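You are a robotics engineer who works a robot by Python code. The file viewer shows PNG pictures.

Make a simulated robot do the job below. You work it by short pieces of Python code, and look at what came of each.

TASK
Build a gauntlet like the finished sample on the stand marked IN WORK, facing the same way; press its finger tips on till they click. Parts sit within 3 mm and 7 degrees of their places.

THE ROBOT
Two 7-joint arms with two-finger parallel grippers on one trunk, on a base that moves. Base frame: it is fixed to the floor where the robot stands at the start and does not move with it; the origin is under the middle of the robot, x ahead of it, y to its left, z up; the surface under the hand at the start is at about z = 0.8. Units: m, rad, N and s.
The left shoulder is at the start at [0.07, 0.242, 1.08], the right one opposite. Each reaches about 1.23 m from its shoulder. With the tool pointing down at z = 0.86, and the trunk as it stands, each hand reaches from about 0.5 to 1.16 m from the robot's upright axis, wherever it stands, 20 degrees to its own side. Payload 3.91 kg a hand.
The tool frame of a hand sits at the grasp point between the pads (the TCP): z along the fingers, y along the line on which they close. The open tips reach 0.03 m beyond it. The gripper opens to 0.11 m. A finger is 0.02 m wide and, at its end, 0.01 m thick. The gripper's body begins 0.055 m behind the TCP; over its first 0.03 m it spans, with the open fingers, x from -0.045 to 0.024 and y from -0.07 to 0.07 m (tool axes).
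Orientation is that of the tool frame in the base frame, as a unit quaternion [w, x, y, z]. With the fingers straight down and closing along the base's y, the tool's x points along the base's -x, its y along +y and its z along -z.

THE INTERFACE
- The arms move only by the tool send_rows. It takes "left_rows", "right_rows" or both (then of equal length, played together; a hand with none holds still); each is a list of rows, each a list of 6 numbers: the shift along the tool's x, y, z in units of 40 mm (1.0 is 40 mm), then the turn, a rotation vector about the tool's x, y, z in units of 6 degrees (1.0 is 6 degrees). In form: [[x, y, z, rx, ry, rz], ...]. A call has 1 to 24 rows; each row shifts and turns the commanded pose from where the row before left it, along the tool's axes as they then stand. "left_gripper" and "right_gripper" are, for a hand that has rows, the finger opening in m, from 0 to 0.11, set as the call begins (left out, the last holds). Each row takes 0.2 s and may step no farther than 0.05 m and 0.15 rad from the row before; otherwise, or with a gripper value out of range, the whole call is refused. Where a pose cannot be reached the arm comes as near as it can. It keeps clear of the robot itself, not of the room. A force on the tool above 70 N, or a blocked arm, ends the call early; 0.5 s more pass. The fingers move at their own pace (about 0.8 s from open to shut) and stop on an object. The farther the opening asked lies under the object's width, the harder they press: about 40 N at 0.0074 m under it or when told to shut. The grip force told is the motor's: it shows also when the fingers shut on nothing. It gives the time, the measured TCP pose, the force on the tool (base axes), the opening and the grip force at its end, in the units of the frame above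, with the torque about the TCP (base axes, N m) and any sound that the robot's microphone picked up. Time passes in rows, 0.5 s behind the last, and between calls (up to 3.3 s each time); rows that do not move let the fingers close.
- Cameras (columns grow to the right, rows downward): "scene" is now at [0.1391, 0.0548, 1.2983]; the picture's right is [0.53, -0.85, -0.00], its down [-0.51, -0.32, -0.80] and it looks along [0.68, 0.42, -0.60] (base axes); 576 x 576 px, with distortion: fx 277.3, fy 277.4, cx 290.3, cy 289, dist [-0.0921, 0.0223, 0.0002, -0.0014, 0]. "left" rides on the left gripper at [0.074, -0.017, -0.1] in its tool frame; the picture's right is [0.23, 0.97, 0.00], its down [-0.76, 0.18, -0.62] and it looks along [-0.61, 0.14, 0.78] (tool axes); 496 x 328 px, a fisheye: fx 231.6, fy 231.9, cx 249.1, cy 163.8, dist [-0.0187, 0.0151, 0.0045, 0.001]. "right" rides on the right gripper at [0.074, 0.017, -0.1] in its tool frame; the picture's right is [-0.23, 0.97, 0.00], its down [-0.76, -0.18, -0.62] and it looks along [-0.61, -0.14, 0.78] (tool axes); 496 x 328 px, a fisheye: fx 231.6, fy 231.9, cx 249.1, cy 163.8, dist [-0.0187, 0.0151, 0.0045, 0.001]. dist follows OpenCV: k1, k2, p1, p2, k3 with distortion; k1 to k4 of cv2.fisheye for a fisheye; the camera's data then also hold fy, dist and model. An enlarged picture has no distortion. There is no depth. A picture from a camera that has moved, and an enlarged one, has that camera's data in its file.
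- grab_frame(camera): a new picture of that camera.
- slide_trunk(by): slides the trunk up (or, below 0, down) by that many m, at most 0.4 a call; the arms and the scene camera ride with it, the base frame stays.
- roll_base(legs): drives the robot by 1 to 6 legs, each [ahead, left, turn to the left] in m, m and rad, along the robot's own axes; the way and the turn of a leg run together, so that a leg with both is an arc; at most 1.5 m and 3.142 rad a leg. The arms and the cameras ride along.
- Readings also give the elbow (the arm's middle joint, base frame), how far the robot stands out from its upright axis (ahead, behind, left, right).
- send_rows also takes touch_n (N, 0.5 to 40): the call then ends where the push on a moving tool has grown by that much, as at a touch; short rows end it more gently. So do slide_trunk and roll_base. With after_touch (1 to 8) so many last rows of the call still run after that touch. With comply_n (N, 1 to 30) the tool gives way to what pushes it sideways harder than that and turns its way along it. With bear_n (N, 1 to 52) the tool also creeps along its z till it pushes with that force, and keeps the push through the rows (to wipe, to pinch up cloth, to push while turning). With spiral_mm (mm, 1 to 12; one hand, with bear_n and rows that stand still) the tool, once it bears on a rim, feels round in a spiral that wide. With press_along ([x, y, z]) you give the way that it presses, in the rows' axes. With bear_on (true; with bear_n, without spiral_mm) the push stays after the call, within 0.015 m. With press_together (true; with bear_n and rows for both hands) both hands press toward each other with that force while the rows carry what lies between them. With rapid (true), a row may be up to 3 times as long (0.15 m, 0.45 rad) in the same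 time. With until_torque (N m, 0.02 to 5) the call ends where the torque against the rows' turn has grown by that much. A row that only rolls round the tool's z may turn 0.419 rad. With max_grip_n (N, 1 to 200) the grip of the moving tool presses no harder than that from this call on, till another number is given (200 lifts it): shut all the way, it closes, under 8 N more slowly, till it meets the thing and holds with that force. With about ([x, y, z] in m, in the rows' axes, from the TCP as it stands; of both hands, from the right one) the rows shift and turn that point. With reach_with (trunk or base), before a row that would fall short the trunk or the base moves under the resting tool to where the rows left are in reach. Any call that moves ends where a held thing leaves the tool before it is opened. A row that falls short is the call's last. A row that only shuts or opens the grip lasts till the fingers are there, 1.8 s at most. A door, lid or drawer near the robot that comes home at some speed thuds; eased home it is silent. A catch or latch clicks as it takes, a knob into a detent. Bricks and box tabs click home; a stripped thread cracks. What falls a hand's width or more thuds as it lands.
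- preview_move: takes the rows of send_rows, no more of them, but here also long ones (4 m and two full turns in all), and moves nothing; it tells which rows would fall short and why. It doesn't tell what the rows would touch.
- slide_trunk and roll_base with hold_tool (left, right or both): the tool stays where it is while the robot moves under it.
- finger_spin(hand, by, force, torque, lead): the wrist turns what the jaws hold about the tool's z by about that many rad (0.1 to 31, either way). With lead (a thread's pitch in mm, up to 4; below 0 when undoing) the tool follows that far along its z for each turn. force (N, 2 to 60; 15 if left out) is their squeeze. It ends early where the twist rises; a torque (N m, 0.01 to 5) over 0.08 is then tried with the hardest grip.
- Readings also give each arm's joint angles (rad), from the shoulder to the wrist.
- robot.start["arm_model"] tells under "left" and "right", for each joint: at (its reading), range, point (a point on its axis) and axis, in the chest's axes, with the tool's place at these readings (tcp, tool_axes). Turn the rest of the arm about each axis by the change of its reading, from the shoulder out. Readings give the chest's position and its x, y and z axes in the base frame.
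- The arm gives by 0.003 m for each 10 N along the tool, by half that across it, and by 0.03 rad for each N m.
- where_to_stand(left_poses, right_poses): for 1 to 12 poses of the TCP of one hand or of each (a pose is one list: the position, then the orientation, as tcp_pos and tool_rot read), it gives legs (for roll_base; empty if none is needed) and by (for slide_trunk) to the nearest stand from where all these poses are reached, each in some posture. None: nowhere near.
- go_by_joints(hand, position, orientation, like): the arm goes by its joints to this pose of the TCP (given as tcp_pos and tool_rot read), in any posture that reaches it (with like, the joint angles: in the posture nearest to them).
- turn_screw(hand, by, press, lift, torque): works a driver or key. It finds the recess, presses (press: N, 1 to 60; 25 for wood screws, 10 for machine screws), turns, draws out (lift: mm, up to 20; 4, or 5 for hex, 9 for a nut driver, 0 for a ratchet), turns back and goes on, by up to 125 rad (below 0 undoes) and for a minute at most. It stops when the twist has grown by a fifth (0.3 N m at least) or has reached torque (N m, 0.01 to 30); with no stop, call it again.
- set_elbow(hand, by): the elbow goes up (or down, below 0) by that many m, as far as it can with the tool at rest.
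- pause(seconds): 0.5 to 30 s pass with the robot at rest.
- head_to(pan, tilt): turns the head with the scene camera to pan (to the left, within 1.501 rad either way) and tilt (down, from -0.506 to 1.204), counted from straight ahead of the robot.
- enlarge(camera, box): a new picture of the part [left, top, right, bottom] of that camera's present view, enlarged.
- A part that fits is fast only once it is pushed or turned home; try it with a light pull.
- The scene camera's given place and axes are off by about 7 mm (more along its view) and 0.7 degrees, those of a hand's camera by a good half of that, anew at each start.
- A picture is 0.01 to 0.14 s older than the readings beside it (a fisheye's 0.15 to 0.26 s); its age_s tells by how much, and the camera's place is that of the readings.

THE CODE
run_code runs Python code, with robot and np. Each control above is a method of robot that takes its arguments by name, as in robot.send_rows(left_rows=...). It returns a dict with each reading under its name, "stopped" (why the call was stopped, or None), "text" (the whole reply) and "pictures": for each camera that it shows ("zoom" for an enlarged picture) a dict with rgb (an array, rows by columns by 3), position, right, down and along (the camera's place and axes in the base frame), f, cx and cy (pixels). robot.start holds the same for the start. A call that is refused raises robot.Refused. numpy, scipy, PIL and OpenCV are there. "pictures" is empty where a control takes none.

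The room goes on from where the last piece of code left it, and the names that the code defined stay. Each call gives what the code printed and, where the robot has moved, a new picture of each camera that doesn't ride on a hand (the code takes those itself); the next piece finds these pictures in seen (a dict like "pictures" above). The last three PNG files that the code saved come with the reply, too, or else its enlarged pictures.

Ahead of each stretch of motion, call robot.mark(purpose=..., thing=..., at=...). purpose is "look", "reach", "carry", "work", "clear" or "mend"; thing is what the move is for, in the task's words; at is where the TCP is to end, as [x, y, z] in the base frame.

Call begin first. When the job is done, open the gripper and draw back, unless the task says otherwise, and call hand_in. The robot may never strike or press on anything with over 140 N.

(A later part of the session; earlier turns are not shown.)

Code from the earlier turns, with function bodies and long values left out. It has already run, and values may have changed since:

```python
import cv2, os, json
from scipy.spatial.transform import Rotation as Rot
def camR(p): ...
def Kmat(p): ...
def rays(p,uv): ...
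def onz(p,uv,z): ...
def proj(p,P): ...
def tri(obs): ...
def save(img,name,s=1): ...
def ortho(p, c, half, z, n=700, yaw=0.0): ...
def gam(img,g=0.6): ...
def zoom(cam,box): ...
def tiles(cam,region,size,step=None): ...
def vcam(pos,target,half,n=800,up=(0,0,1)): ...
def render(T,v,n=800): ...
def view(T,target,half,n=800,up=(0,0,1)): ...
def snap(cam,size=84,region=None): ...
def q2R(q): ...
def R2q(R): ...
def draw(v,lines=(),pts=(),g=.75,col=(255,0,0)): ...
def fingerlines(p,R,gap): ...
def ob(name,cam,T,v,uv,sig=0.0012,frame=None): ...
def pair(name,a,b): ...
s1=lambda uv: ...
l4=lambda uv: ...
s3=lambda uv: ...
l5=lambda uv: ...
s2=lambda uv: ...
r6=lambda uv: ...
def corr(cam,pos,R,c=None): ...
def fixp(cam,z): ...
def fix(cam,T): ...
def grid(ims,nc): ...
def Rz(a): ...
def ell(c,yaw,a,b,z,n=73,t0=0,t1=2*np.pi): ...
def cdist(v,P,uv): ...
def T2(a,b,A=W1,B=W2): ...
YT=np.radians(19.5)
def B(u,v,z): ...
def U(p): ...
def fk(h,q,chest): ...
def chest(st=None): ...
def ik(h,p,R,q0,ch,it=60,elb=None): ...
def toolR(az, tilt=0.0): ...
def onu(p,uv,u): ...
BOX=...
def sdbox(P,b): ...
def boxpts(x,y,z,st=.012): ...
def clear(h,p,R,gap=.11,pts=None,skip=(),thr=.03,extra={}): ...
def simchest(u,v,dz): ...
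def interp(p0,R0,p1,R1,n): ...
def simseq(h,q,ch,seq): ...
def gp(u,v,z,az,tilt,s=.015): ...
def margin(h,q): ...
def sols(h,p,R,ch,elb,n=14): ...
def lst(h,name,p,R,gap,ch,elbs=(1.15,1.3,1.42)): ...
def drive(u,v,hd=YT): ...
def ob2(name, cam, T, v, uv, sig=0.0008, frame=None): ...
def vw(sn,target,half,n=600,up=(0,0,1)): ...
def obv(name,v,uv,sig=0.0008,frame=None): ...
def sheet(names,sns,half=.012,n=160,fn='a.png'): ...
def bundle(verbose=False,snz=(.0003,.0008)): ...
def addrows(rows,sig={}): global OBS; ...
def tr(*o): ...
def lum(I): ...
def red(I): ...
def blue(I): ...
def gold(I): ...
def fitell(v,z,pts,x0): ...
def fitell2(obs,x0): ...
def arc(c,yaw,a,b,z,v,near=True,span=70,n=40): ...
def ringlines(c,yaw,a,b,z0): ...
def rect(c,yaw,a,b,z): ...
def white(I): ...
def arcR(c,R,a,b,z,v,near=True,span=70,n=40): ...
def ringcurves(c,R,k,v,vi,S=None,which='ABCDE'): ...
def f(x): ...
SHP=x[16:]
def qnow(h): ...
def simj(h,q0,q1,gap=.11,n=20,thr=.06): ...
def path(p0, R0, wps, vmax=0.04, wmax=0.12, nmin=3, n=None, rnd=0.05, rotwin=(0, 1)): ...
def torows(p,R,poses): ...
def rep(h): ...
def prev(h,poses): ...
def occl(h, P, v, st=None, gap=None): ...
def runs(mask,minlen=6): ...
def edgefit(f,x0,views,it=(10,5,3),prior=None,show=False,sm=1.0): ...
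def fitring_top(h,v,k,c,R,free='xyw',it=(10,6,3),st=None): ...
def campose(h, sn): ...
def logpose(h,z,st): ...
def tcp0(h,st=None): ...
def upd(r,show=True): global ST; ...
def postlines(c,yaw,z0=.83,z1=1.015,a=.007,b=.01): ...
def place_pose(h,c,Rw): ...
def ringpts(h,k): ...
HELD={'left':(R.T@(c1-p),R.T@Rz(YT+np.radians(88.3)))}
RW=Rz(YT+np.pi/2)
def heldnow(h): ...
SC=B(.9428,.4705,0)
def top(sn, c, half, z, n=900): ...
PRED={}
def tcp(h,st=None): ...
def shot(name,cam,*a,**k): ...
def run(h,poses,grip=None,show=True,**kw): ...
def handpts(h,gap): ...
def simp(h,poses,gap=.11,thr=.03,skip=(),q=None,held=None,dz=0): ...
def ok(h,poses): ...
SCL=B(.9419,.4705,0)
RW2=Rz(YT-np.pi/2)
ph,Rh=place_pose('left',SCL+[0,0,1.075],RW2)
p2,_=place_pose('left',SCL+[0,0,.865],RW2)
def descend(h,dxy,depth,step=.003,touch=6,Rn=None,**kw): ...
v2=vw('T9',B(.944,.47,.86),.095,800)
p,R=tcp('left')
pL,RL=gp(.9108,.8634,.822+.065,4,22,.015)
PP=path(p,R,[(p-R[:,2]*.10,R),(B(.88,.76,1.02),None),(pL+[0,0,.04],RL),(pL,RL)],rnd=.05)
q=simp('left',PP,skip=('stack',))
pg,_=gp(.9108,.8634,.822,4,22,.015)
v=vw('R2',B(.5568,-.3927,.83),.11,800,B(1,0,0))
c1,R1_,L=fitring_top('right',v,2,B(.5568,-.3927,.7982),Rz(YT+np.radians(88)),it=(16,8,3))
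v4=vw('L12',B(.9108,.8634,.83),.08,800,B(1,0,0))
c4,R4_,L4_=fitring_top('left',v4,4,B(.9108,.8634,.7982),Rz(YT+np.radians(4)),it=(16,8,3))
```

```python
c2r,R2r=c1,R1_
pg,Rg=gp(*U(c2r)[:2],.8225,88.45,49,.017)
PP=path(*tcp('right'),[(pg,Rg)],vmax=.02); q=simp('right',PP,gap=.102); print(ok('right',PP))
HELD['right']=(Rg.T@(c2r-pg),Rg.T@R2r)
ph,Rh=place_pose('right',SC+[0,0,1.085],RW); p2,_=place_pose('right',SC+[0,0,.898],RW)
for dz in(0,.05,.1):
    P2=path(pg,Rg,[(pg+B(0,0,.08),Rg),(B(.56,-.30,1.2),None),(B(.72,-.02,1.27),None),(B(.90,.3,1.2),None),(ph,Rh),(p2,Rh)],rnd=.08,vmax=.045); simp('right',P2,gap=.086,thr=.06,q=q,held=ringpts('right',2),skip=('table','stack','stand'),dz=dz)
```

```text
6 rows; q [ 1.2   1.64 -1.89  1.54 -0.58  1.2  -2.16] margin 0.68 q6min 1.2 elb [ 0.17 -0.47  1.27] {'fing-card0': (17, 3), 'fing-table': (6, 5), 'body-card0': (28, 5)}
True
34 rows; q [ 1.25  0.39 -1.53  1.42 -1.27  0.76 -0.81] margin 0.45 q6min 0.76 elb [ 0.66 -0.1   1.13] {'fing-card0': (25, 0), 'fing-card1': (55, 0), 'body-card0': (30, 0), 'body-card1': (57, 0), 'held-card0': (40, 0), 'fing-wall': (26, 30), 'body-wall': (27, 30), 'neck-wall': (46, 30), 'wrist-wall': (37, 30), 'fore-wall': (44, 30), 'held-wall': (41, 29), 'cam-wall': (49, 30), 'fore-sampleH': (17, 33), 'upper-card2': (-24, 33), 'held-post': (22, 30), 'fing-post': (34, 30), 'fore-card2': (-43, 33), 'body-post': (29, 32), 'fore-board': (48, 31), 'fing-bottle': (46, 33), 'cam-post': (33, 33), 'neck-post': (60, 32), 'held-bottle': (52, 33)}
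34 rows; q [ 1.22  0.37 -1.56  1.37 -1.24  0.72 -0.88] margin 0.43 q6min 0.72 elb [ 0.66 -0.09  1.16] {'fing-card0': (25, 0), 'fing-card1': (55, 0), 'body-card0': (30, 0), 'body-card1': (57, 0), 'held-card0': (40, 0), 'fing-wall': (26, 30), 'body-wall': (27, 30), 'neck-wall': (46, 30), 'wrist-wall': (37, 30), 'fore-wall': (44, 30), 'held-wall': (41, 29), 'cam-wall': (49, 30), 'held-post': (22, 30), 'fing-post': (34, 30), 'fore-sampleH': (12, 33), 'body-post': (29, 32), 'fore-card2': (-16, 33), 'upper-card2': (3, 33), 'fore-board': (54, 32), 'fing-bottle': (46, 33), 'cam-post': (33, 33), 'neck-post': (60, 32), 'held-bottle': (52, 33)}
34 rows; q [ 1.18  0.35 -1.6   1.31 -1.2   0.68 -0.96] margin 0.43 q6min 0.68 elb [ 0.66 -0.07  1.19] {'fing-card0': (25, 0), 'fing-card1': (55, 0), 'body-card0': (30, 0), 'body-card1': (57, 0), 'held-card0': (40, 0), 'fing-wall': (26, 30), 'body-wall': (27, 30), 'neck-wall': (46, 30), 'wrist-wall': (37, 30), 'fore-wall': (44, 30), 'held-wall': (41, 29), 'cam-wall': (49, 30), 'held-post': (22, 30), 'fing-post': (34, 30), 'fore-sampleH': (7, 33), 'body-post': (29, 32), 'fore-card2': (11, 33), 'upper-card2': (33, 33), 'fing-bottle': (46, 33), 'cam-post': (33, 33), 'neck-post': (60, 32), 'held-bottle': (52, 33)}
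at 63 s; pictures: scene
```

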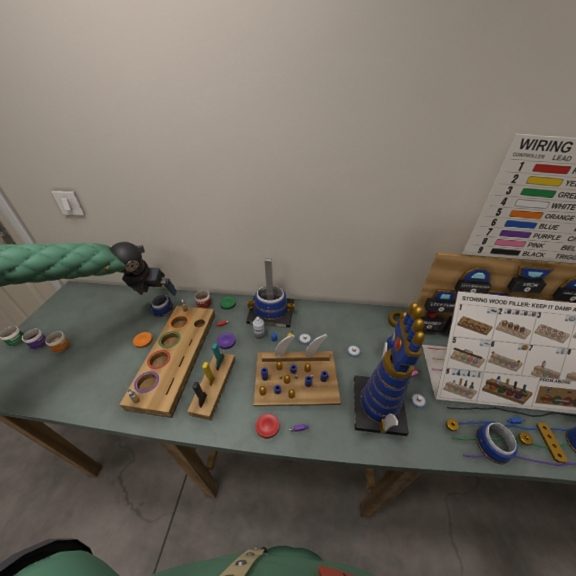

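```python
ch=chest()
for dz,de in[(.15,0),(.15,.08),(.15,.15),(.2,0),(.2,.08)]:
    ch2=(ch[0]+[0,0,dz],ch[1]); ps=pg+[0,0,dz]; qq=q.copy(); e0=fk('right',qq,ch2)[2][3][2]
    for t in np.linspace(0,1,12): qq,_=ik('right',ps,Rg,qq,ch2,elb=e0+de*t)
    P2=path(ps,Rg,[(B(.56,-.33,1.2),None),(B(.72,-.02,1.25),None),(B(.90,.3,1.19),None),(ph,Rh),(p2-[0,0,.02],Rh)],rnd=.08,vmax=.047); print(dz,de,np.round(qq,2)); simp('right',P2,gap=.086,thr=.08,q=qq,skip=('table','stack','stand','wall','post','bottle'),held=ringpts('right',2),dz=dz)
```

```text
0.15 0 [ 1.2   1.64 -1.89  1.54 -0.58  1.2  -2.16]
30 rows; q [ 1.11  0.31 -1.61  1.21 -1.16  0.66 -1.09] margin 0.45 q6min 0.66 elb [ 0.65 -0.05  1.2 ] {'fing-card1': (67, 0), 'held-card1': (73, 0), 'held-sampleH': (57, 14), 'fing-sampleH': (59, 15), 'fore-sampleH': (-5, 29), 'fore-card2': (24, 29), 'fore-board': (77, 28), 'upper-card2': (49, 29)}
0.15 0.08 [-0.55  1.79 -0.4   1.54 -0.23  1.1  -2.42]
30 rows; q [-1.13  2.55  0.69  1.58  0.78  0.3  -2.46] margin 0.02 q6min 0.29 elb [ 0.6  -0.21  1.61] {'fing-card1': (67, 0), 'held-card1': (73, 0), 'held-sampleH': (57, 14), 'fing-sampleH': (59, 15), 'IK': (np.float64(0.486), 29)}
0.15 0.15 [-1.01  2.19 -0.48  1.54  0.47  1.15 -2.94]
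30 rows; q [-1.13  2.55  0.69  1.58  0.78  0.3  -2.46] margin 0.02 q6min 0.29 elb [ 0.6  -0.21  1.61] {'fing-card1': (67, 0), 'held-card1': (73, 0), 'held-sampleH': (57, 14), 'fing-sampleH': (59, 15), 'IK': (np.float64(0.486), 29)}
0.2 0 [ 1.2   1.64 -1.89  1.54 -0.58  1.2  -2.16]
29 rows; q [ 1.07  0.27 -1.62  1.12 -1.1   0.65 -1.19] margin 0.46 q6min 0.64 elb [ 0.64 -0.03  1.23] {'held-sampleH': (57, 13), 'fing-sampleH': (58, 14), 'fore-sampleH': (-16, 28), 'fore-card2': (51, 28), 'upper-card2': (76, 28)}
0.2 0.08 [-0.55  1.79 -0.4   1.54 -0.23  1.1  -2.42]
29 rows; q [-1.13  2.55  0.66  1.57  0.97  0.32 -2.68] margin 0.02 q6min 0.29 elb [ 0.6  -0.21  1.65] {'held-sampleH': (57, 13), 'fing-sampleH': (58, 14), 'IK': (np.float64(0.533), 28)}
at 63 s; pictures: none, as the robot has not moved
```

```python
def simelb(h,q,de,dz=0):
    ch=chest(); ch2=(ch[0]+[0,0,dz],ch[1]); p,R,pts,_=fk(h,q,ch2); e0=pts[3][2]
    for t in np.linspace(0,1,12): q,_=ik(h,p,R,q,ch2,elb=e0+de*t)
    return q
SK=('table','stack','stand','wall','post','bottle')
ph,Rh=place_pose('right',SC+[0,0,1.07],RW)
for dz in(.08,.14):
    ps=pg+[0,0,dz]
    P2=path(ps,Rg,[(B(.56,-.36,1.2),None),(B(.72,-.02,1.26),None),(B(.91,.3,1.19),None),(ph,Rh)],rnd=.1,vmax=.047); q1=simp('right',P2,gap=.086,thr=.08,q=q,skip=SK,held=ringpts('right',2),dz=dz)
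    for de in(.08,.13,.18):
        q2=simelb('right',q1,de,dz); print('  ',dz,de,end=' '); simp('right',path(ph,Rh,[(p2-[0,0,.02],Rh)]),gap=.086,thr=.1,q=q2,skip=SK,dz=dz)
```

```text
28 rows; q [ 1.38  0.41 -1.56  1.49 -1.21  0.78 -0.73] margin 0.44 q6min 0.78 elb [ 0.68 -0.11  1.27] {'fing-card0': (51, 0), 'fing-card1': (55, 0), 'body-card0': (79, 0), 'body-card1': (59, 0), 'held-card0': (52, 0), 'held-card1': (69, 1), 'held-sampleH': (64, 16), 'fing-sampleH': (67, 17), 'fore-sampleH': (73, 27)}
   0.08 0.08 7 rows; q [ 1.31  0.33 -1.82  1.31 -0.95  0.56 -1.07] margin 0.74 q6min 0.56 elb [ 0.68 -0.07  1.22] {'fore-sampleH': (17, 6), 'fore-card2': (35, 6), 'fore-board': (61, 6), 'upper-card2': (61, 6)}
   0.08 0.13 7 rows; q [ 1.4   0.31 -1.96  1.31 -0.72  0.49 -1.2 ] margin 0.58 q6min 0.49 elb [ 0.69 -0.05  1.26] {'fore-sampleH': (26, 6), 'fore-card2': (66, 6), 'fore-board': (72, 6), 'upper-card2': (98, 6)}
   0.08 0.18 7 rows; q [ 1.49  0.26 -2.12  1.31 -0.42  0.44 -1.39] margin 0.42 q6min 0.44 elb [ 0.7  -0.03  1.3 ] {'fore-sampleH': (39, 6), 'fore-board': (90, 6), 'fore-card2': (98, 6)}
27 rows; q [ 1.35  0.4  -1.61  1.45 -1.18  0.72 -0.8 ] margin 0.45 q6min 0.72 elb [ 0.67 -0.1   1.31] {'fing-card1': (64, 0), 'body-card1': (79, 0), 'held-card1': (71, 0), 'held-sampleH': (64, 15), 'fing-sampleH': (67, 16)}
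   0.14 0.08 7 rows; q [ 1.25  0.3  -1.84  1.23 -0.87  0.54 -1.2 ] margin 0.68 q6min 0.54 elb [ 0.67 -0.05  1.25] {'fore-sampleH': (13, 6), 'fore-card2': (62, 6), 'fore-board': (78, 6), 'upper-card2': (90, 6)}
   0.14 0.13 7 rows; q [ 1.34  0.27 -2.    1.23 -0.62  0.48 -1.34] margin 0.51 q6min 0.47 elb [ 0.69 -0.03  1.29] {'fore-sampleH': (28, 6), 'fore-card2': (91, 6), 'fore-board': (90, 6)}
   0.14 0.18 7 rows; q [ 1.43  0.22 -2.18  1.23 -0.26  0.43 -1.57] margin 0.34 q6min 0.42 elb [ 0.7  -0.01  1.33] {'fore-sampleH': (48, 6)}
at 63 s; pictures: none, as the robot has not moved
```

```python
BOX['sampleH']=(.58,.672,.112,.15,.99,1.152); BOX['sampleT']=(.67,.705,.115,.15,1.0,1.10)
robot.mark(purpose='reach',thing='third forearm ring',at=list(pg))
r=run('right',PP,grip=.104,touch_n=6)
def ringin(h,k,c,Rr,name,hz=.0243):
    shot(name,h,region=[150,20,360,230] if h=='left' else [136,20,346,230])
    v=vw(name,c+[0,0,.04],.08,800,B(1,0,0)); c2,R2_,L=fitring_top(h,v,k,c,Rr,it=(16,8,3)); p,R=tcp(h); print(U(c2),'in tool',R.T@(c2+[0,0,hz]-p)); return c2,R2_,draw(v,L)
p,R=tcp('right')
if not r['stopped'] and np.linalg.norm(p-pg)<.004:
    run('right',[(p,R)],grip=0.0,max_grip_n=25)
    c2,R2_,im=ringin('right',2,c2r,R2r,'R3'); save(im,'a.png')
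    p,R=tcp('right'); HELD['right']=(R.T@(c2-p),R.T@R2_)
    dz=.10; ps=p+[0,0,dz]; ph,Rh=place_pose('right',SC+[0,0,1.075],RW); p2,_=place_pose('right',SC+[0,0,.898],RW)
    P1=path(ps,R,[(B(.57,-.35,1.19),None),(B(.72,-.04,1.25),None),(B(.83,.17,1.22),Rh)],rnd=.1,vmax=.047); q1=simp('right',P1,gap=.086,thr=.08,skip=SK,held=ringpts('right',2),dz=dz)
    for de in(.1,.15):
        q2=simelb('right',q1,de,dz); P2=path(*P1[-1],[(ph+[0,0,.02],Rh),(p2-[0,0,.02],Rh)],rnd=.06); simp('right',P2,gap=.086,thr=.1,q=q2,skip=('table','stack','stand','wall','bottle'),dz=dz,held=ringpts('right',2))
```

```text
t 66.6 stopped: None | []
right U [ 0.5561 -0.4046  0.8344] F [0.3 0.2 0. ] T [-0.01  0.03 -0.01] gap 0.104 0.2 q [ 1.18  1.65 -1.87  1.54 -0.57  1.2  -2.18] elb [ 0.17 -0.46  1.28]
   err mm [-0.4 -0.2  0.7] mrad [ 2.  -0.1 -2.7] dev [[0.1, 0.2, 0.5], [-0.9, -0.6, 1.0], [0.4, 0.2, -0.7]]
t 67.6 stopped: None | []
right U [ 0.5561 -0.4046  0.8349] F [ 0.4 -0.  -0.6] T [-0.01  0.    0.  ] gap 0.0855 19.4 q [ 1.18  1.64 -1.86  1.54 -0.58  1.2  -2.17] elb [ 0.17 -0.46  1.28]
   err mm [-0.1 -0.1  0.5] mrad [-0.8  0.9  1.2] dev [[-0.9, -0.8, 0.9], [0.8, 0.7, 0.2], [0.1, 0.1, -0.5]]
n 326 med 0.21 shift [-0.3  -1.   -0.04] rot deg [ 0.    0.   -0.23] size [-0.09  0.52 -0.15 -0.08]
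[ 0.5566 -0.3925  0.7981] in tool [-0.0015  0.0002  0.0173]
20 rows; q [ 1.43  0.98 -1.47  1.92 -1.06  0.93 -0.84] margin 0.46 q6min 0.93 elb [ 0.5  -0.35  1.34] {'fing-card0': (69, 0), 'fing-card1': (55, 0), 'body-card1': (62, 0), 'held-card0': (66, 0), 'held-card1': (68, 1), 'fing-card2': (77, 4), 'held-sampleH': (79, 15)}
16 rows; q [ 1.33  0.31 -1.88  1.29 -0.85  0.53 -1.15] margin 0.61 q6min 0.53 elb [ 0.68 -0.06  1.25] {'held-post': (22, 12), 'fing-post': (34, 11), 'body-post': (28, 13), 'neck-post': (59, 14), 'fore-sampleH': (42, 15), 'cam-post': (20, 15), 'fore-board': (70, 15), 'fore-sampleT': (38, 15), 'fore-card2': (55, 15), 'upper-card2': (83, 15), 'wrist-post': (100, 15)}
16 rows; q [ 1.4   0.29 -2.    1.29 -0.64  0.48 -1.27] margin 0.45 q6min 0.48 elb [ 0.69 -0.05  1.28] {'held-post': (22, 12), 'fing-post': (34, 11), 'body-post': (28, 13), 'neck-post': (59, 14), 'cam-post': (20, 15), 'fore-sampleH': (52, 15), 'fore-board': (80, 15), 'fore-sampleT': (55, 15), 'fore-card2': (81, 15), 'wrist-post': (100, 15)}
at 68 s; pictures: scene, a.png
```

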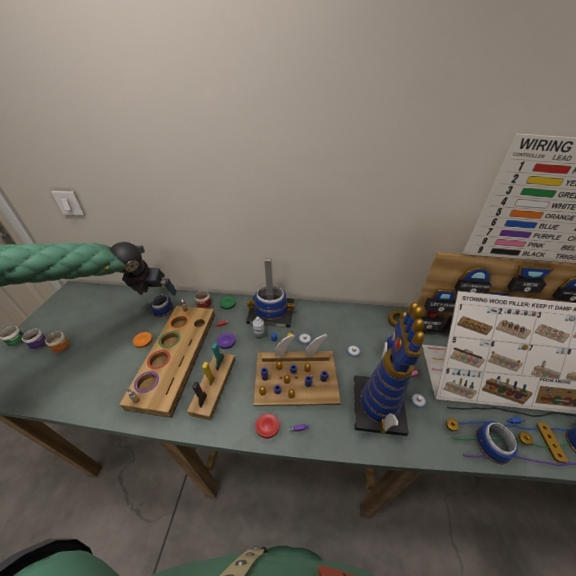

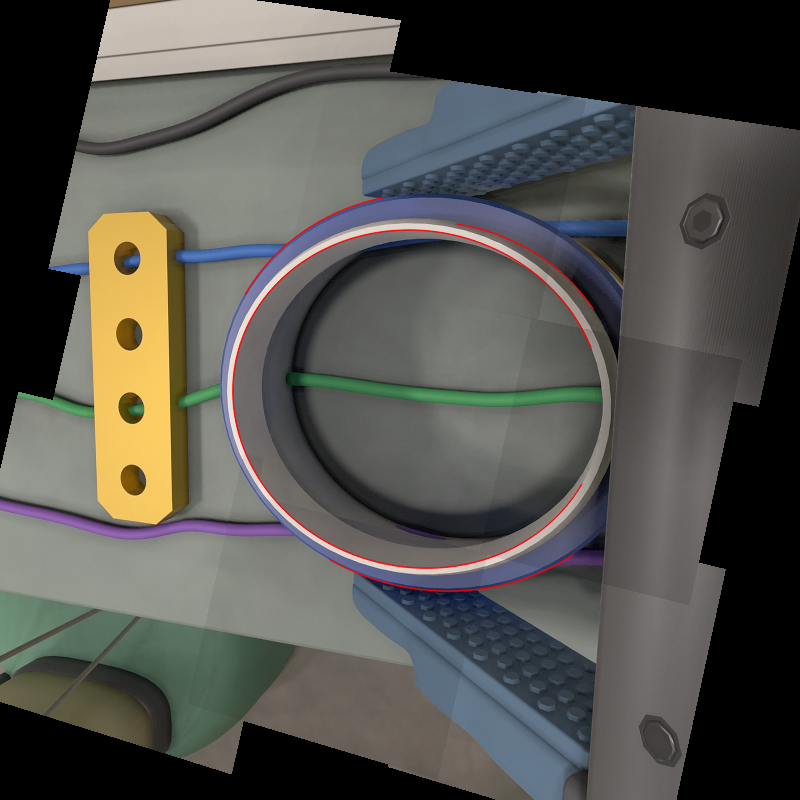

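```python
robot.mark(purpose='carry',thing='third forearm ring',at=list(p2-[0,0,.02]))
upd(robot.slide_trunk(by=.10,hold_tool='left')); PRED.clear(); rep('left'); rep('right')
P1=path(*tcp('right'),[(B(.57,-.35,1.19),None),(B(.72,-.04,1.25),None),(B(.83,.17,1.22),Rh)],rnd=.1,vmax=.047)
if ok('right',P1):
    run('right',P1)
    upd(robot.set_elbow(hand='right',by=.15)); rep('right')
    P2=path(*tcp('right'),[(ph+[0,0,.02],Rh),(p2,Rh)],rnd=.06,vmax=.035); simp('right',P2,gap=.086,thr=.1,skip=('table','stack','stand','bottle'),held=ringpts('right',2))
    shot('R4','right',region=[100,0,400,230]); c,Rr_=heldnow('right'); v=vw('R4',c+[0,0,.04],.11,800,B(1,0,0)); c1,R1_,L=fitring_top('right',v,2,c,Rr_,free='r',it=(16,8,3)); save(draw(v,L),'a.png')
```

```text
t 69.8 stopped: None | []
left U [0.9063 0.8647 0.9001] F [0.1 0.5 0. ] T [-0.01 -0.01  0.03] gap 0.1096 0.1 q [ 1.54  1.09 -2.13  1.59 -1.93  0.68  0.81] elb [0.45 1.04 1.36]
right U [ 0.5563 -0.4033  0.9354] F [-0.4  0.3 -0.2] T [-0.01  0.01  0.02] gap 0.0855 24.3 q [ 1.21  1.65 -1.89  1.55 -0.58  1.21 -2.17] elb [ 0.17 -0.46  1.38]
t 75.0 stopped: None | []
right U [0.8299 0.1695 1.2201] F [ 0.3 -0.   0.5] T [ 0.   -0.02  0.  ] gap 0.0855 23.9 q [ 1.47  1.01 -1.5   1.95 -1.03  0.92 -0.85] elb [ 0.49 -0.36  1.35]
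   err mm [-0.1 -0.5  0.1] mrad [-1.1 -3.3  4.7] dev [[-0.2, 0.1, -0.4], [0.1, -0.6, 0.4], [0.1, 0.5, -0.1]]
t 76.9 stopped: None | []
right U [0.8299 0.1698 1.22  ] F [ 0.5 -0.2 -1.1] T [ 0.02 -0.01  0.  ] gap 0.0855 23.7 q [ 1.97  0.93 -2.15  1.95 -0.64  0.68 -1.15] elb [ 0.51 -0.33  1.5 ]
17 rows; q [ 1.45  0.3  -2.03  1.33 -0.61  0.46 -1.27] margin 0.43 q6min 0.46 elb [ 0.7  -0.05  1.3 ] {'fing-wall': (26, 11), 'body-wall': (27, 11), 'neck-wall': (46, 11), 'wrist-wall': (37, 11), 'fore-wall': (44, 11), 'held-wall': (41, 11), 'cam-wall': (49, 11), 'held-post': (22, 13), 'fing-post': (34, 12), 'body-post': (28, 14), 'neck-post': (59, 15), 'cam-post': (34, 16), 'fore-sampleH': (67, 16), 'fore-sampleT': (71, 16), 'fore-board': (90, 16), 'fore-card2': (97, 16)}
n 326 med 0.21 shift [-0.21  0.38  0.01] rot deg [ 0.58  0.33 -0.47] size [-0.15  0.46 -0.13  2.28]
at 77 s; pictures: scene, a.png
```

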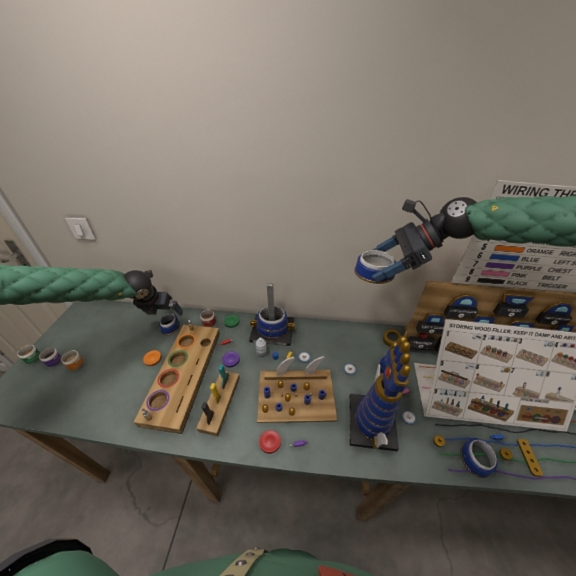

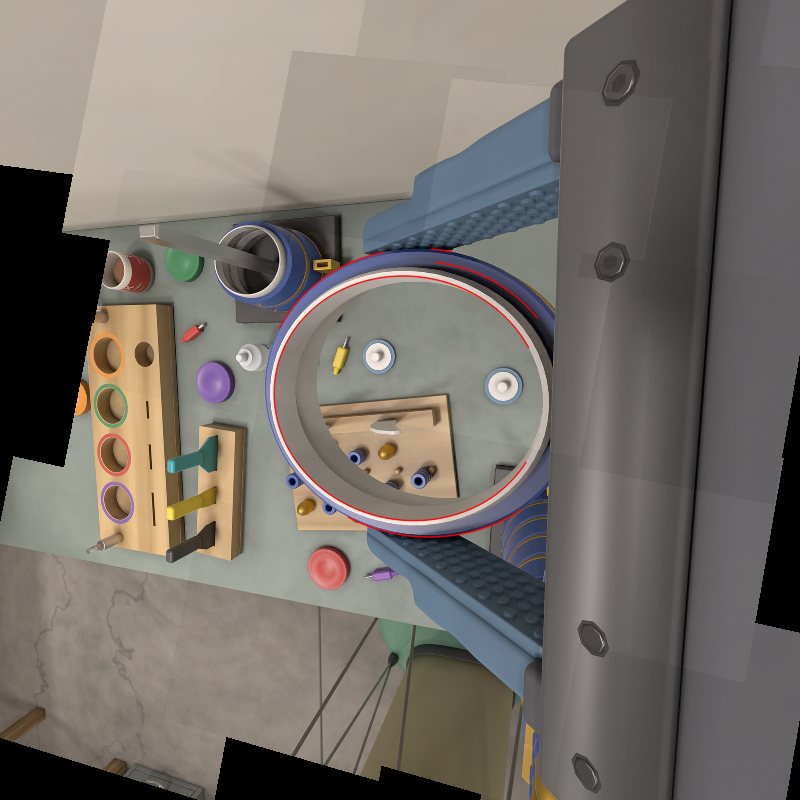

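```python
def hovercheck(h,k,zlow,name,sg=1):
    shot(name,h,region=[150,20,360,230] if h=='left' else [136,20,346,230]); shot('Tx','scene',[B(.944,.47,zlow+.04)],half=.08)
    c,Rr_=heldnow(h); v=vw(name,c+[0,0,.04],.08,800,B(1,0,0)); c1,R1_,L=fitring_top(h,v,k,c,Rr_,free='xy',it=(16,8,3)); print('held',U(c1))
    a=top(name,SC,.06,zlow+.043,800); v2=vw('Tx',B(.944,.47,zlow+.04),.095,800)
    E=ell(SC,YT+np.pi/2,SHP[0]-(k-1)*SHP[2]-SHP[9]+(k-1)*.0001,SHP[1]-(k-1)*SHP[3]-.9*SHP[9]+(k-1)*.0003,zlow+.043)
    save(np.hstack([draw(a,[E]+postlines(SC,YT,.8215,1.0,.006),g=.6),draw(v2,[k_[0] for k_ in ringcurves(c1,R1_,k,v2,0)],g=.6)]),'a.png'); return c1,R1_,a
if ok('right',P2):
    run('right',P2); c1,R1_,a=hovercheck('right',2,.8448,'R5')
```

```text
t 81.3 stopped: None | []
right U [0.9437 0.4592 0.9356] F [ 0.5 -0.2 -0.4] T [-0.01  0.03  0.02] gap 0.0855 23.8 q [ 1.46  0.32 -2.03  1.37 -0.63  0.44 -1.25] elb [ 0.69 -0.06  1.31]
   err mm [1.  0.8 0.8] mrad [-1.4 -2.3 -1.7] dev [[1.0, -0.3, 0.7], [0.1, 1.1, 0.1], [-1.0, -0.8, -0.8]]
n 293 med 0.22 shift [-0.06  0.15 -0.04] rot deg [0.   0.   0.08] size [-0.    0.54 -0.16  1.35]
held [0.9439 0.4714 0.8987]
at 81 s; pictures: scene, a.png
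```

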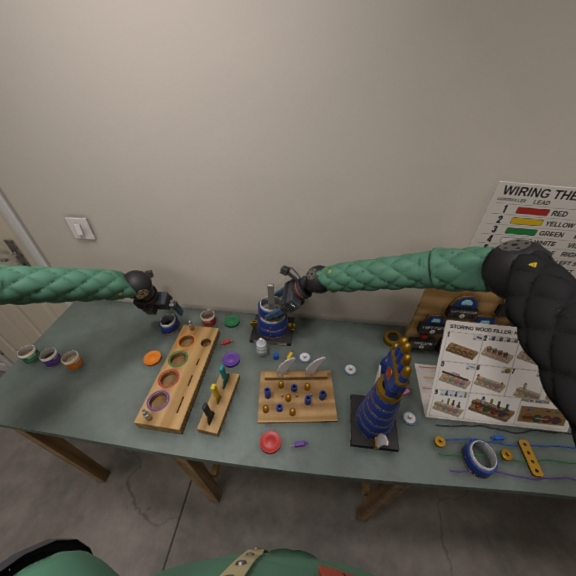

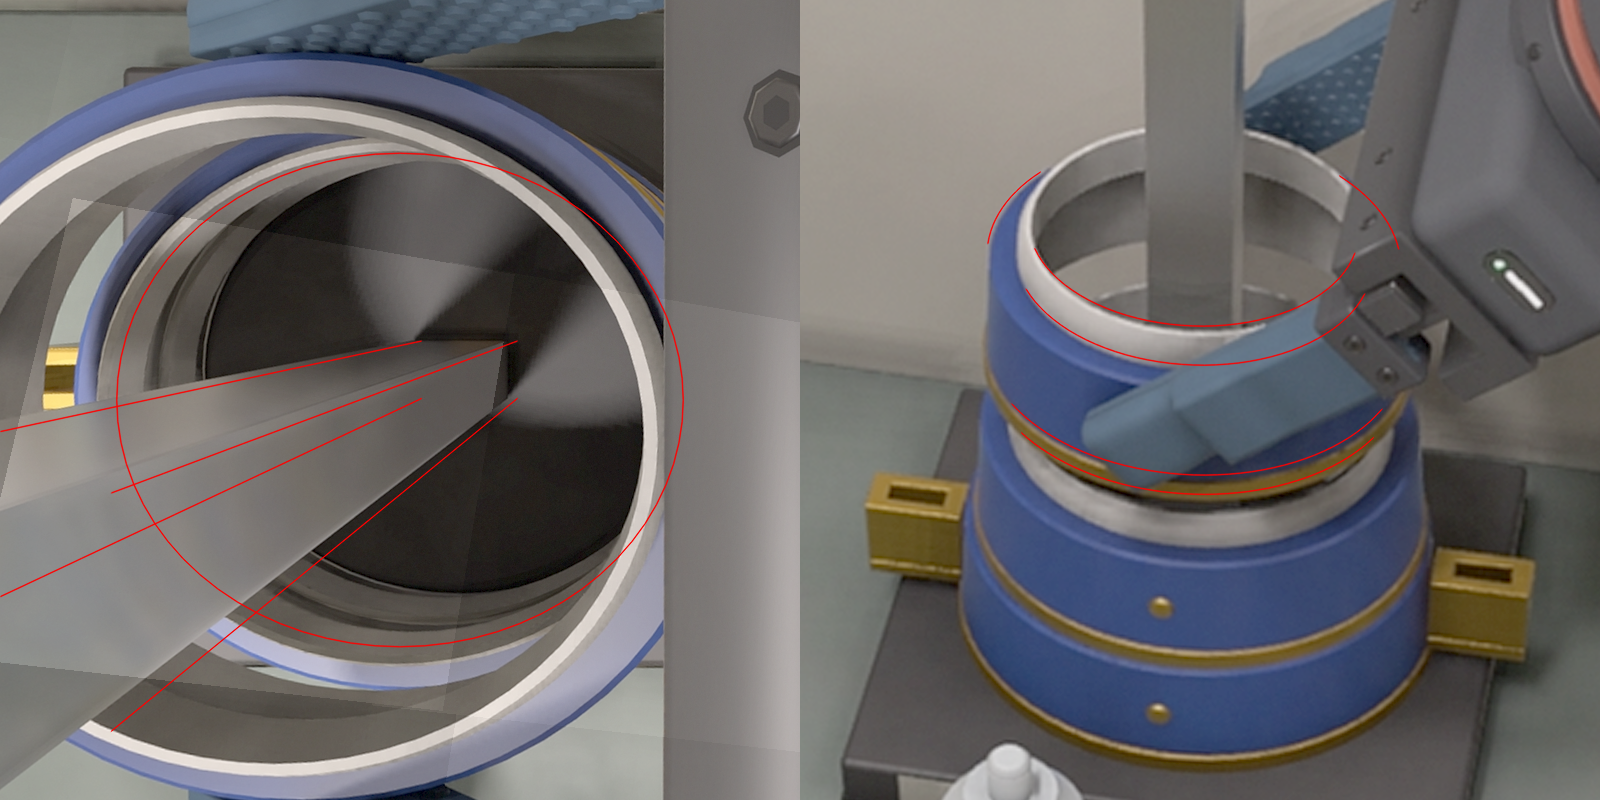

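```python
r=descend('right',(-.0015,-.0004),.025); print(U(heldnow('right')[0]))
def seatcheck(k,z):
    shot('Tx','scene',[B(.944,.47,z+.02)],half=.08); v2=vw('Tx',B(.944,.47,z+.015),.085,700)
    save(draw(v2,[k_[0] for k_ in ringcurves(SC+[0,0,z],RW,k,v2,0)],g=.6),'a.png')
seatcheck(2,.877)
```

```text
t 83.7 stopped: stopped in row 10 (right hand): the force on the tool changed by as much as was asked; the commanded pose now lies on the row's line, as far along as the tool got | ["stopped in row 10 (right hand): the force on the tool changed by as much as was asked; the commanded pose now lies on the row's line, as far along as the tool got"]
right U [0.9419 0.4578 0.9184] F [0.  0.7 0.1] T [0.02 0.02 0.01] gap 0.0855 24.5 q [ 1.43  0.32 -2.02  1.35 -0.64  0.45 -1.26] elb [ 0.69 -0.06  1.3 ]
   err mm [-0.3 -1.   7.8] mrad [1.2 4.5 0.7] dev [[-0.0, -0.1, -0.5], [0.0, 0.1, 0.5]]
[0.9419 0.4699 0.8816]
at 84 s; pictures: scene, a.png
```

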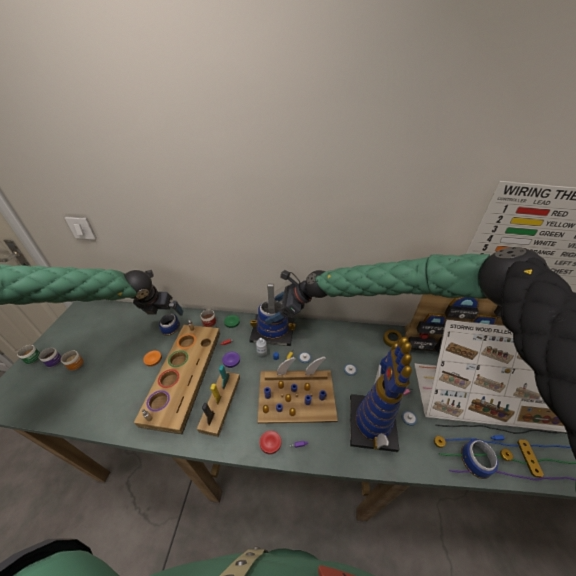

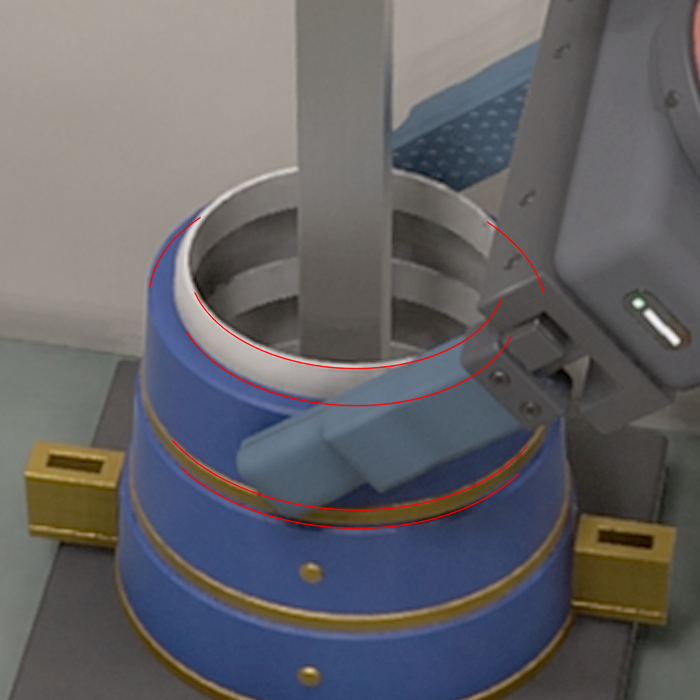

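```python
BOX['stack']=(.89,.995,.41,.53,.8,.922)
p,R=tcp('right')
for az,tilt in[(1,38),(181,-42)]:
    pL,RL=gp(.5442,-.1441,.8225+.065,az,tilt,.017); pg,_=gp(.5442,-.1441,.8225,az,tilt,.017)
    PP=path(p,R,[(p-R[:,2]*.10,R),(B(.88,.27,1.17),None),(B(.74,.0,1.25),None),(B(.54,-.14,1.17),RL),(pL,RL)],rnd=.08,vmax=.047); q=simp('right',PP,thr=.06,skip=('stack','table','stand','wall','bottle'))
    q=simp('right',path(pL,RL,[(pg,RL)]),gap=.096,q=q)
```

```text
27 rows; q [ 1.62  1.63 -2.55  2.35 -0.04 -0.74 -1.61] margin 0.02 q6min 0.0 elb [ 0.17 -0.46  1.36] {'fing-post': (45, 0), 'body-post': (40, 0), 'cam-post': (37, 0), 'IK': (np.float64(0.027), 22)}
4 rows; q [ 1.46  1.47 -2.55  2.25 -0.26 -0.76 -1.31] margin 0.02 q6min 0.74 elb [ 0.26 -0.45  1.35] {'fing-table': (6, 3)}
28 rows; q [ 1.63  1.64 -2.55  2.37 -2.84  0.75 -1.51] margin 0.02 q6min 0.47 elb [ 0.17 -0.46  1.35] {'fing-post': (45, 0), 'body-post': (41, 0), 'cam-post': (38, 0), 'IK': (np.float64(0.138), 27)}
4 rows; q [ 0.63  1.51 -1.69  2.3  -2.84  0.8  -1.35] margin 0.02 q6min 0.77 elb [ 0.22 -0.45  1.33] {'IK': (np.float64(0.205), 3), 'fing-table': (6, 3)}
at 84 s; pictures: none, as the robot has not moved
```

```python
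tilt=36
pL,RL=gp(.5442,-.1441,.8225+.065,91,tilt,.017); pg,_=gp(.5442,-.1441,.8225,91,tilt,.017)
PP=path(p,R,[(p-R[:,2]*.10,R),(B(.88,.27,1.15),None),(B(.74,.0,1.23),None),(B(.54,-.155,1.16),RL),(pL,RL)],rnd=.1,vmax=.049); q=simp('right',PP,thr=.06,skip=('stack','table','stand','wall','bottle'))
q=simp('right',path(pL,RL,[(pg,RL)]),gap=.106,q=q,thr=.05)
HELD3=(RL.T@(B(.5442,-.1441,.7982)-pg),RL.T@Rz(YT+np.radians(1))); sv=HELD['right']; HELD['right']=HELD3
ph,Rh=place_pose('right',SC+[0,0,1.075],RW2); p2,_=place_pose('right',SC+[0,0,.911],RW2); print(U(ph),U(Rh[:,2]))
P1=path(pg,RL,[(B(.545,-.155,1.18),RL),(B(.72,-.0,1.26),None),(B(.83,.20,1.22),toolR(45,tilt))],rnd=.1,vmax=.047); q1=simp('right',P1,gap=.09,thr=.07,skip=SK,held=ringpts('right',3),q=q)
for de in(0,.08):
    q2=simelb('right',q1,de); P2=path(*P1[-1],[(ph+[0,0,.02],Rh),(p2,Rh)],rnd=.06); simp('right',P2,gap=.09,thr=.09,q=q2,skip=('table','stack','stand','wall'),held=ringpts('right',3))
HELD['right']=sv
```

```text
25 rows; q [ 1.82  1.59 -2.55  2.05 -1.16  0.75 -1.55] margin 0.02 q6min 0.47 elb [ 0.2  -0.46  1.36] {'fing-post': (45, 0), 'body-post': (41, 0), 'cam-post': (38, 0), 'fing-sampleH': (55, 11), 'fing-card1': (55, 23), 'fing-card0': (33, 24)}
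4 rows; q [ 1.65  1.45 -2.55  1.96 -1.    0.57 -1.72] margin 0.02 q6min 0.57 elb [ 0.27 -0.45  1.36] {'fing-card0': (27, 2), 'fing-table': (6, 3), 'body-card0': (37, 3)}
[0.9328 0.4705 1.1131] [ 0.5878 -0.     -0.809 ]
19 rows; q [ 1.98  0.86 -2.08  2.13 -1.8   0.71  0.6 ] margin 0.02 q6min 0.61 elb [ 0.54 -0.31  1.52] {'fing-card0': (35, 0), 'fing-card1': (65, 0), 'body-card0': (39, 0), 'body-card1': (67, 0), 'held-card0': (51, 0)}
14 rows; q [ 1.53  0.13 -2.07  1.54 -2.32  1.08  1.78] margin 0.39 q6min 0.72 elb [0.72 0.05 1.35] {'fing-post': (34, 10), 'held-post': (17, 11), 'body-post': (16, 12), 'cam-post': (43, 13), 'neck-post': (43, 13), 'held-bottle': (61, 13), 'fore-sampleH': (78, 13), 'body-bottle': (85, 13)}
14 rows; q [ 1.63  0.07 -2.22  1.54 -2.24  0.98  1.88] margin 0.24 q6min 0.55 elb [0.72 0.08 1.4 ] {'fing-post': (34, 10), 'held-post': (17, 11), 'body-post': (16, 12), 'cam-post': (43, 13), 'neck-post': (43, 13), 'held-bottle': (61, 13), 'body-bottle': (85, 13)}
at 84 s; pictures: none, as the robot has not moved
```

```python
p,R=tcp('right')
PP=path(p,R,[(p-R[:,2]*.10,R),(B(.87,.26,1.15),None),(B(.74,.0,1.225),None),(B(.54,-.155,1.13),RL),(pL,RL)],rnd=.1,vmax=.0495); q=simp('right',PP,thr=.06,skip=('stack','table','stand','wall','bottle'))
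if ok('right',PP):
    robot.mark(purpose='clear',thing='third forearm ring',at=list(p-R[:,2]*.1))
    run('right',[(p,R)],grip=.106,show=False)
    robot.mark(purpose='reach',thing='fourth forearm ring',at=list(pg))
    run('right',PP)
    seatcheck(2,.8775); os.replace('a.png','b.png')
    c3,R3_,im=ringin('right',3,B(.5442,-.1441,.7982),Rz(YT+np.radians(1)),'R6'); save(im,'a.png')
```

```text
24 rows; q [ 1.82  1.59 -2.55  2.05 -1.16  0.75 -1.55] margin 0.02 q6min 0.47 elb [ 0.2  -0.46  1.36] {'fing-post': (45, 0), 'body-post': (41, 0), 'cam-post': (39, 0), 'fing-sampleH': (55, 11), 'fing-card2': (50, 16), 'fing-card1': (55, 22), 'fing-card0': (33, 23)}
t 89.6 stopped: None | []
right U [ 0.543  -0.1542  0.8994] F [-0.7 -0.8 -0.3] T [0.01 0.01 0.01] gap 0.1065 0.0 q [ 1.71  1.6  -2.44  2.06 -1.15  0.74 -1.56] elb [ 0.19 -0.46  1.36]
   err mm [-1.4 -0.1 -1.8] mrad [ 3.4 -2.5 -3.3] dev [[-0.6, -1.4, -1.7], [-0.8, 1.3, -0.1], [1.4, 0.1, 1.8]]
n 488 med 0.26 shift [0.12 0.85 0.03] rot deg [-0.96  0.33  0.22] size [-0.03  0.51  0.05  0.56]
[ 0.5443 -0.1433  0.7982] in tool [-0.0366  0.0013  0.0685]
at 90 s; pictures: scene, b.png, a.png
```

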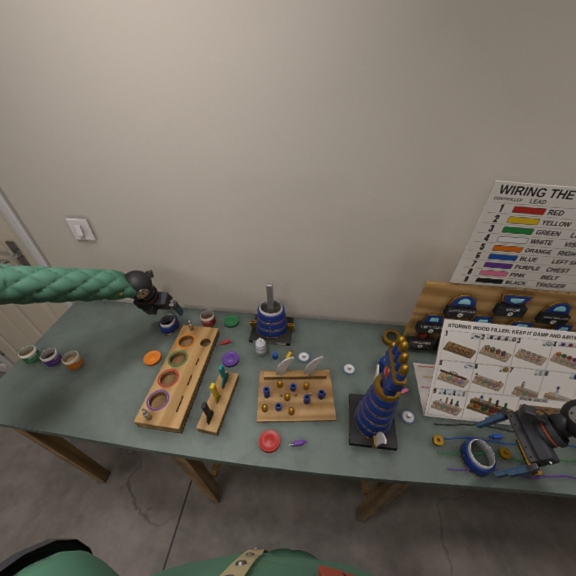

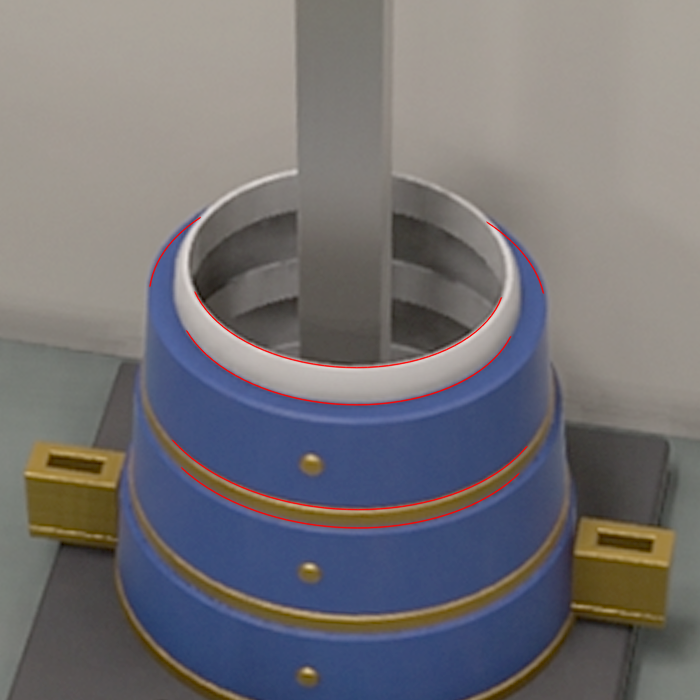

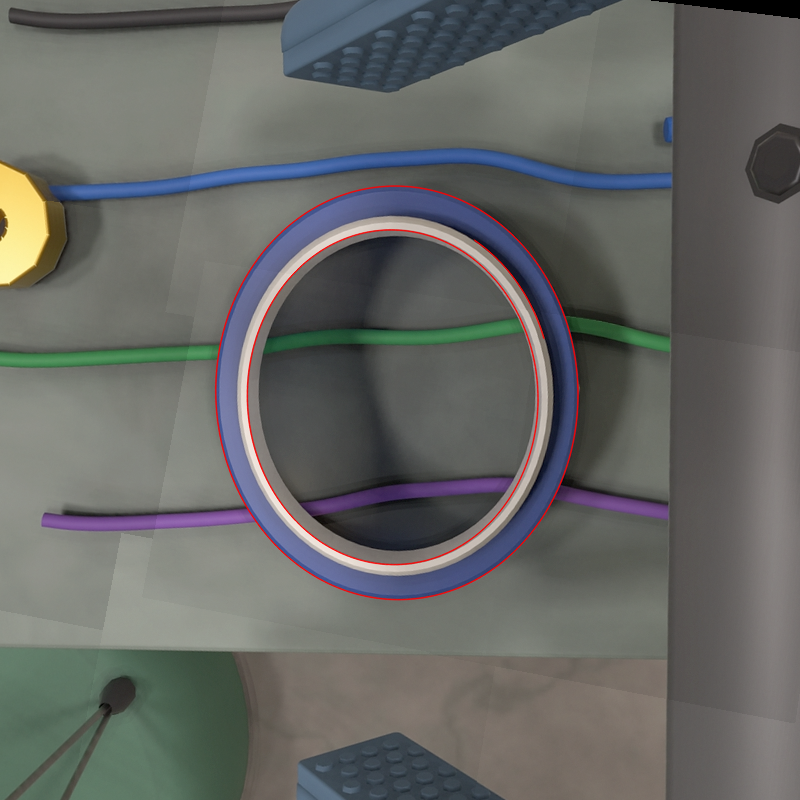

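```python
_frt=fitring_top
import inspect
def fitring_top(h,v,k,c,R,free='xyw',it=(10,6,3),st=None):
    a=SHP[0]-k*SHP[2];b=SHP[1]-k*SHP[3]+k*.0002; t=np.linspace(0,2*np.pi,240); m=np.array([1,1,'z' in free,'r' in free,'r' in free,1,1,1,1,1.])
    def cur(x):
        x=x*m; RR=Rot.from_rotvec(x[3:6]).as_matrix()@R; cc=c+x[:3]
        E=lambda a_,b_,z:np.c_[a_*np.cos(t),b_*np.sin(t),np.full(len(t),z)]@RR.T+cc
        return [E(a-SHP[9]+x[6],b-.9*SHP[9]+x[7],SHP[10]),E(a-SHP[5]+x[8]+x[6],b-.9*SHP[5]+x[8]+x[7],SHP[6]),E(a-SHP[7]+x[9]+x[6],b-.9*SHP[7]+x[9]+x[7],SHP[8])]
    C=cur(np.zeros(10)); n=v['rgb'].shape[0]; sel=[]
    for i,P in enumerate(C):
        uv=proj(v,P); ok_=(uv>12).all(1)&(uv<n-12).all(1)
        if h: ok_&=~occl(h,P,v,st)
        out=P-P.mean(0); out/=np.linalg.norm(out,axis=1,keepdims=True); d=v['position']-P; d/=np.linalg.norm(d,axis=1,keepdims=True); fac=(out*d).sum(1)
        if i==1: ok_&=(fac<-.12)&(fac>-.5)
        if i==2: ok_&=fac>-.1
        sel+=[(i,r) for r in runs(ok_)]
    def f(x):
        C=cur(x); return [(C[i][r],[white,blue,blue][i],[1,-1,1][i],[0],C[i].mean(0)) for i,r in sel]
    sg=np.array([1,1,.002,.03,.03,1,.0006,.0006,.0005,.0005])
    x=edgefit(f,np.zeros(10),[v],it=it,prior=lambda x:x/sg*.7,show=True)*m
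    print('shift',np.round(U(x[:3])*1000,2),'rot deg',np.round(np.degrees(U(x[3:6])),2),'size',np.round(x[6:]*1000,2))
    return c+x[:3],Rot.from_rotvec(x[3:6]).as_matrix()@R,[q[0] for q in f(x)]
c3,R3_,im=ringin('right',3,B(.5442,-.1441,.7982),Rz(YT+np.radians(1)),'R6')
yaw3=np.degrees(np.arctan2(R3_[1,0],R3_[0,0])-YT); print(yaw3)
pg,Rg=gp(*U(c3)[:2],.8215,90+yaw3,tilt,.017); PP=path(*tcp('right'),[(pg,Rg)],vmax=.02)
if ok('right',PP):
    r=run('right',PP,touch_n=6); p,R=tcp('right')
    if not r['stopped'] and np.linalg.norm(p-pg)<.004:
        run('right',[(p,R)],grip=0.0)
        c2,R2_,im=ringin('right',3,c3,R3_,'R7'); save(im,'a.png'); p,R=tcp('right'); HELD['right']=(R.T@(c2-p),R.T@R2_)
```

```text
n 492 med 0.16 shift [0.29 1.21 0.  ] rot deg [0.   0.   0.42] size [ 0.09  0.2  -0.16  0.21]
[ 0.5445 -0.1429  0.7982] in tool [-0.0364  0.0015  0.0687]
1.4160580402868412
t 93.1 stopped: None | []
right U [ 0.545  -0.1529  0.8352] F [-0.1  0.1 -0.3] T [ 0.02 -0.01  0.  ] gap 0.1065 0.1 q [ 1.57  1.47 -2.44  1.97 -1.04  0.59 -1.68] elb [ 0.26 -0.46  1.36]
   err mm [ 0.3 -0.1 -0.1] mrad [-1.9 -1.4 -0.8] dev [[0.3, -1.2, 0.0], [0.2, 1.1, -0.2], [-0.3, 0.1, 0.1]]
t 94.4 stopped: None | []
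right U [ 0.545  -0.1532  0.8348] F [0.2 0.7 0. ] T [ 0.    0.01 -0.01] gap 0.0893 23.8 q [ 1.57  1.47 -2.44  1.97 -1.04  0.6  -1.68] elb [ 0.25 -0.46  1.35]
   err mm [ 0.  -0.3 -0.4] mrad [0.1 0.7 0. ] dev [[0.3, -1.7, -0.7], [-0.2, 1.1, -0.0], [-0.0, 0.3, 0.4]]
n 368 med 0.59 shift [ 0.26 -0.99  0.  ] rot deg [0.  0.  1.7] size [ 0.15 -0.49  0.05  0.  ]
[ 0.5447 -0.1439  0.7982] in tool [ 0.0003 -0.0001  0.0155]
at 94 s; pictures: scene, a.png
```

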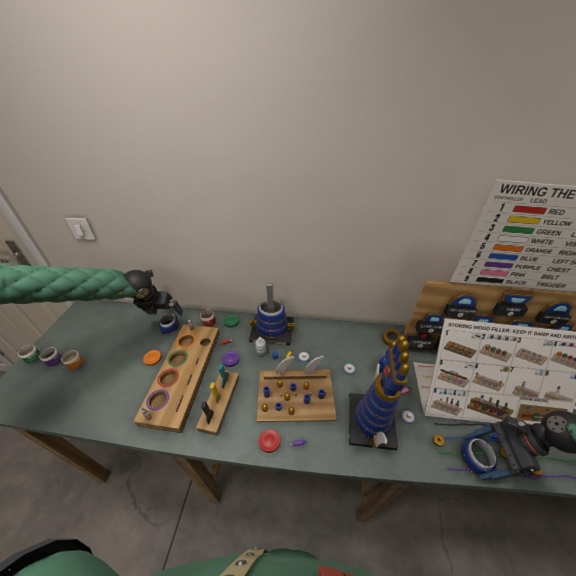

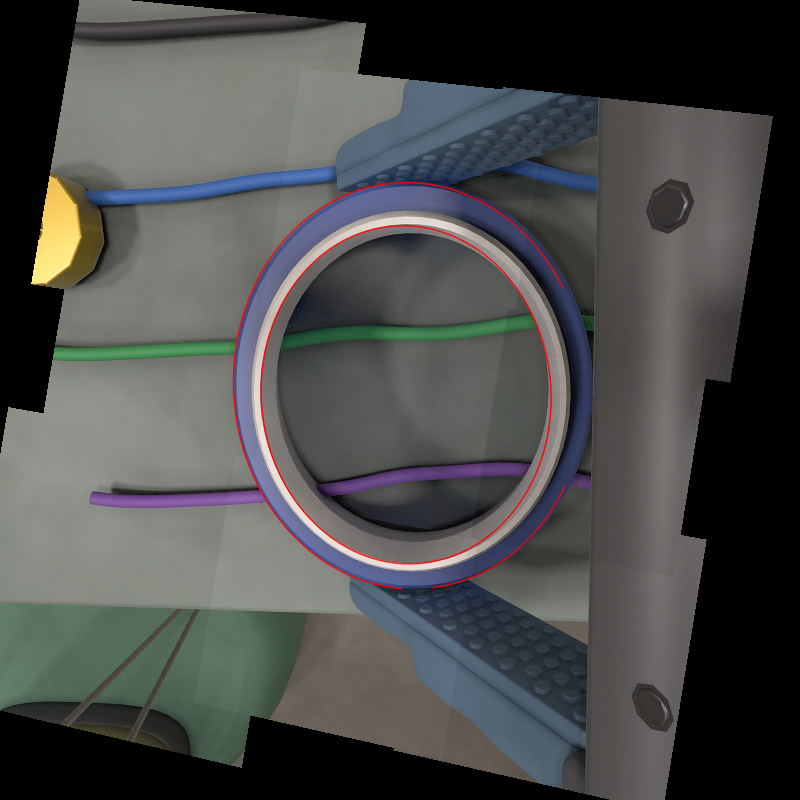

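```python
def ringin(h,k,c,Rr,name,hz=.0243,it=(7,4,2)):
    shot(name,h,region=[150,20,360,230] if h=='left' else [136,20,346,230])
    v=vw(name,c+[0,0,.04],.08,800,B(1,0,0)); c2,R2_,L=fitring_top(h,v,k,c,Rr,it=it); p,R=tcp(h); print(U(c2),'in tool',R.T@(c2+[0,0,hz]-p)); return c2,R2_,draw(v,L)
c2,R2_,im=ringin('right',3,c3+B(0,-.0005,0),R3_,'R7'); p,R=tcp('right'); HELD['right']=(R.T@(c2-p),R.T@R2_)
ph,Rh=place_pose('right',SC+[0,0,1.075],RW2); p2,_=place_pose('right',SC+B(-.0004,.0003,.931),RW2)
P1=path(p,R,[(B(.545,-.155,1.17),R),(B(.72,-.0,1.25),None),(B(.83,.22,1.21),toolR(45,tilt)),(ph+[0,0,.02],Rh),(p2,Rh)],rnd=.07,vmax=.048); q1=simp('right',P1,gap=.09,thr=.06,skip=('table','stack','stand'),held=ringpts('right',3))
print(ok('right',P1)); print(np.round([U(a[0]) for a in P1],3)[12:])
```

```text
n 346 med 0.5 shift [ 0.18 -0.51  0.  ] rot deg [0.   0.   2.37] size [ 0.09 -0.43  0.03  0.  ]
[ 0.5447 -0.1439  0.7982] in tool [ 0.0003 -0.0001  0.0154]
29 rows; q [ 1.52  0.13 -2.02  1.53 -2.3   1.14  1.76] margin 0.13 q6min 0.63 elb [0.71 0.04 1.34] {'fing-card0': (35, 0), 'body-card0': (37, 0), 'held-card0': (50, 0), 'held-wall': (45, 25), 'held-post': (17, 26), 'fing-post': (34, 26), 'body-post': (16, 28), 'neck-post': (50, 28)}
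True
[[0.723 0.015 1.242]
 [0.748 0.055 1.24 ]
 [0.769 0.098 1.232]
 [0.79  0.14  1.225]
 [0.811 0.182 1.217]
 [0.831 0.224 1.207]
 [0.846 0.259 1.197]
 [0.861 0.295 1.187]
 [0.875 0.33  1.176]
 [0.89  0.365 1.165]
 [0.904 0.4   1.154]
 [0.918 0.434 1.139]
 [0.929 0.461 1.11 ]
 [0.933 0.471 1.064]
 [0.933 0.471 1.016]
 [0.933 0.471 0.984]
 [0.933 0.471 0.968]]
at 94 s; pictures: scene, 562_zoom.png, 563_zoom.png, 564_zoom.png
```

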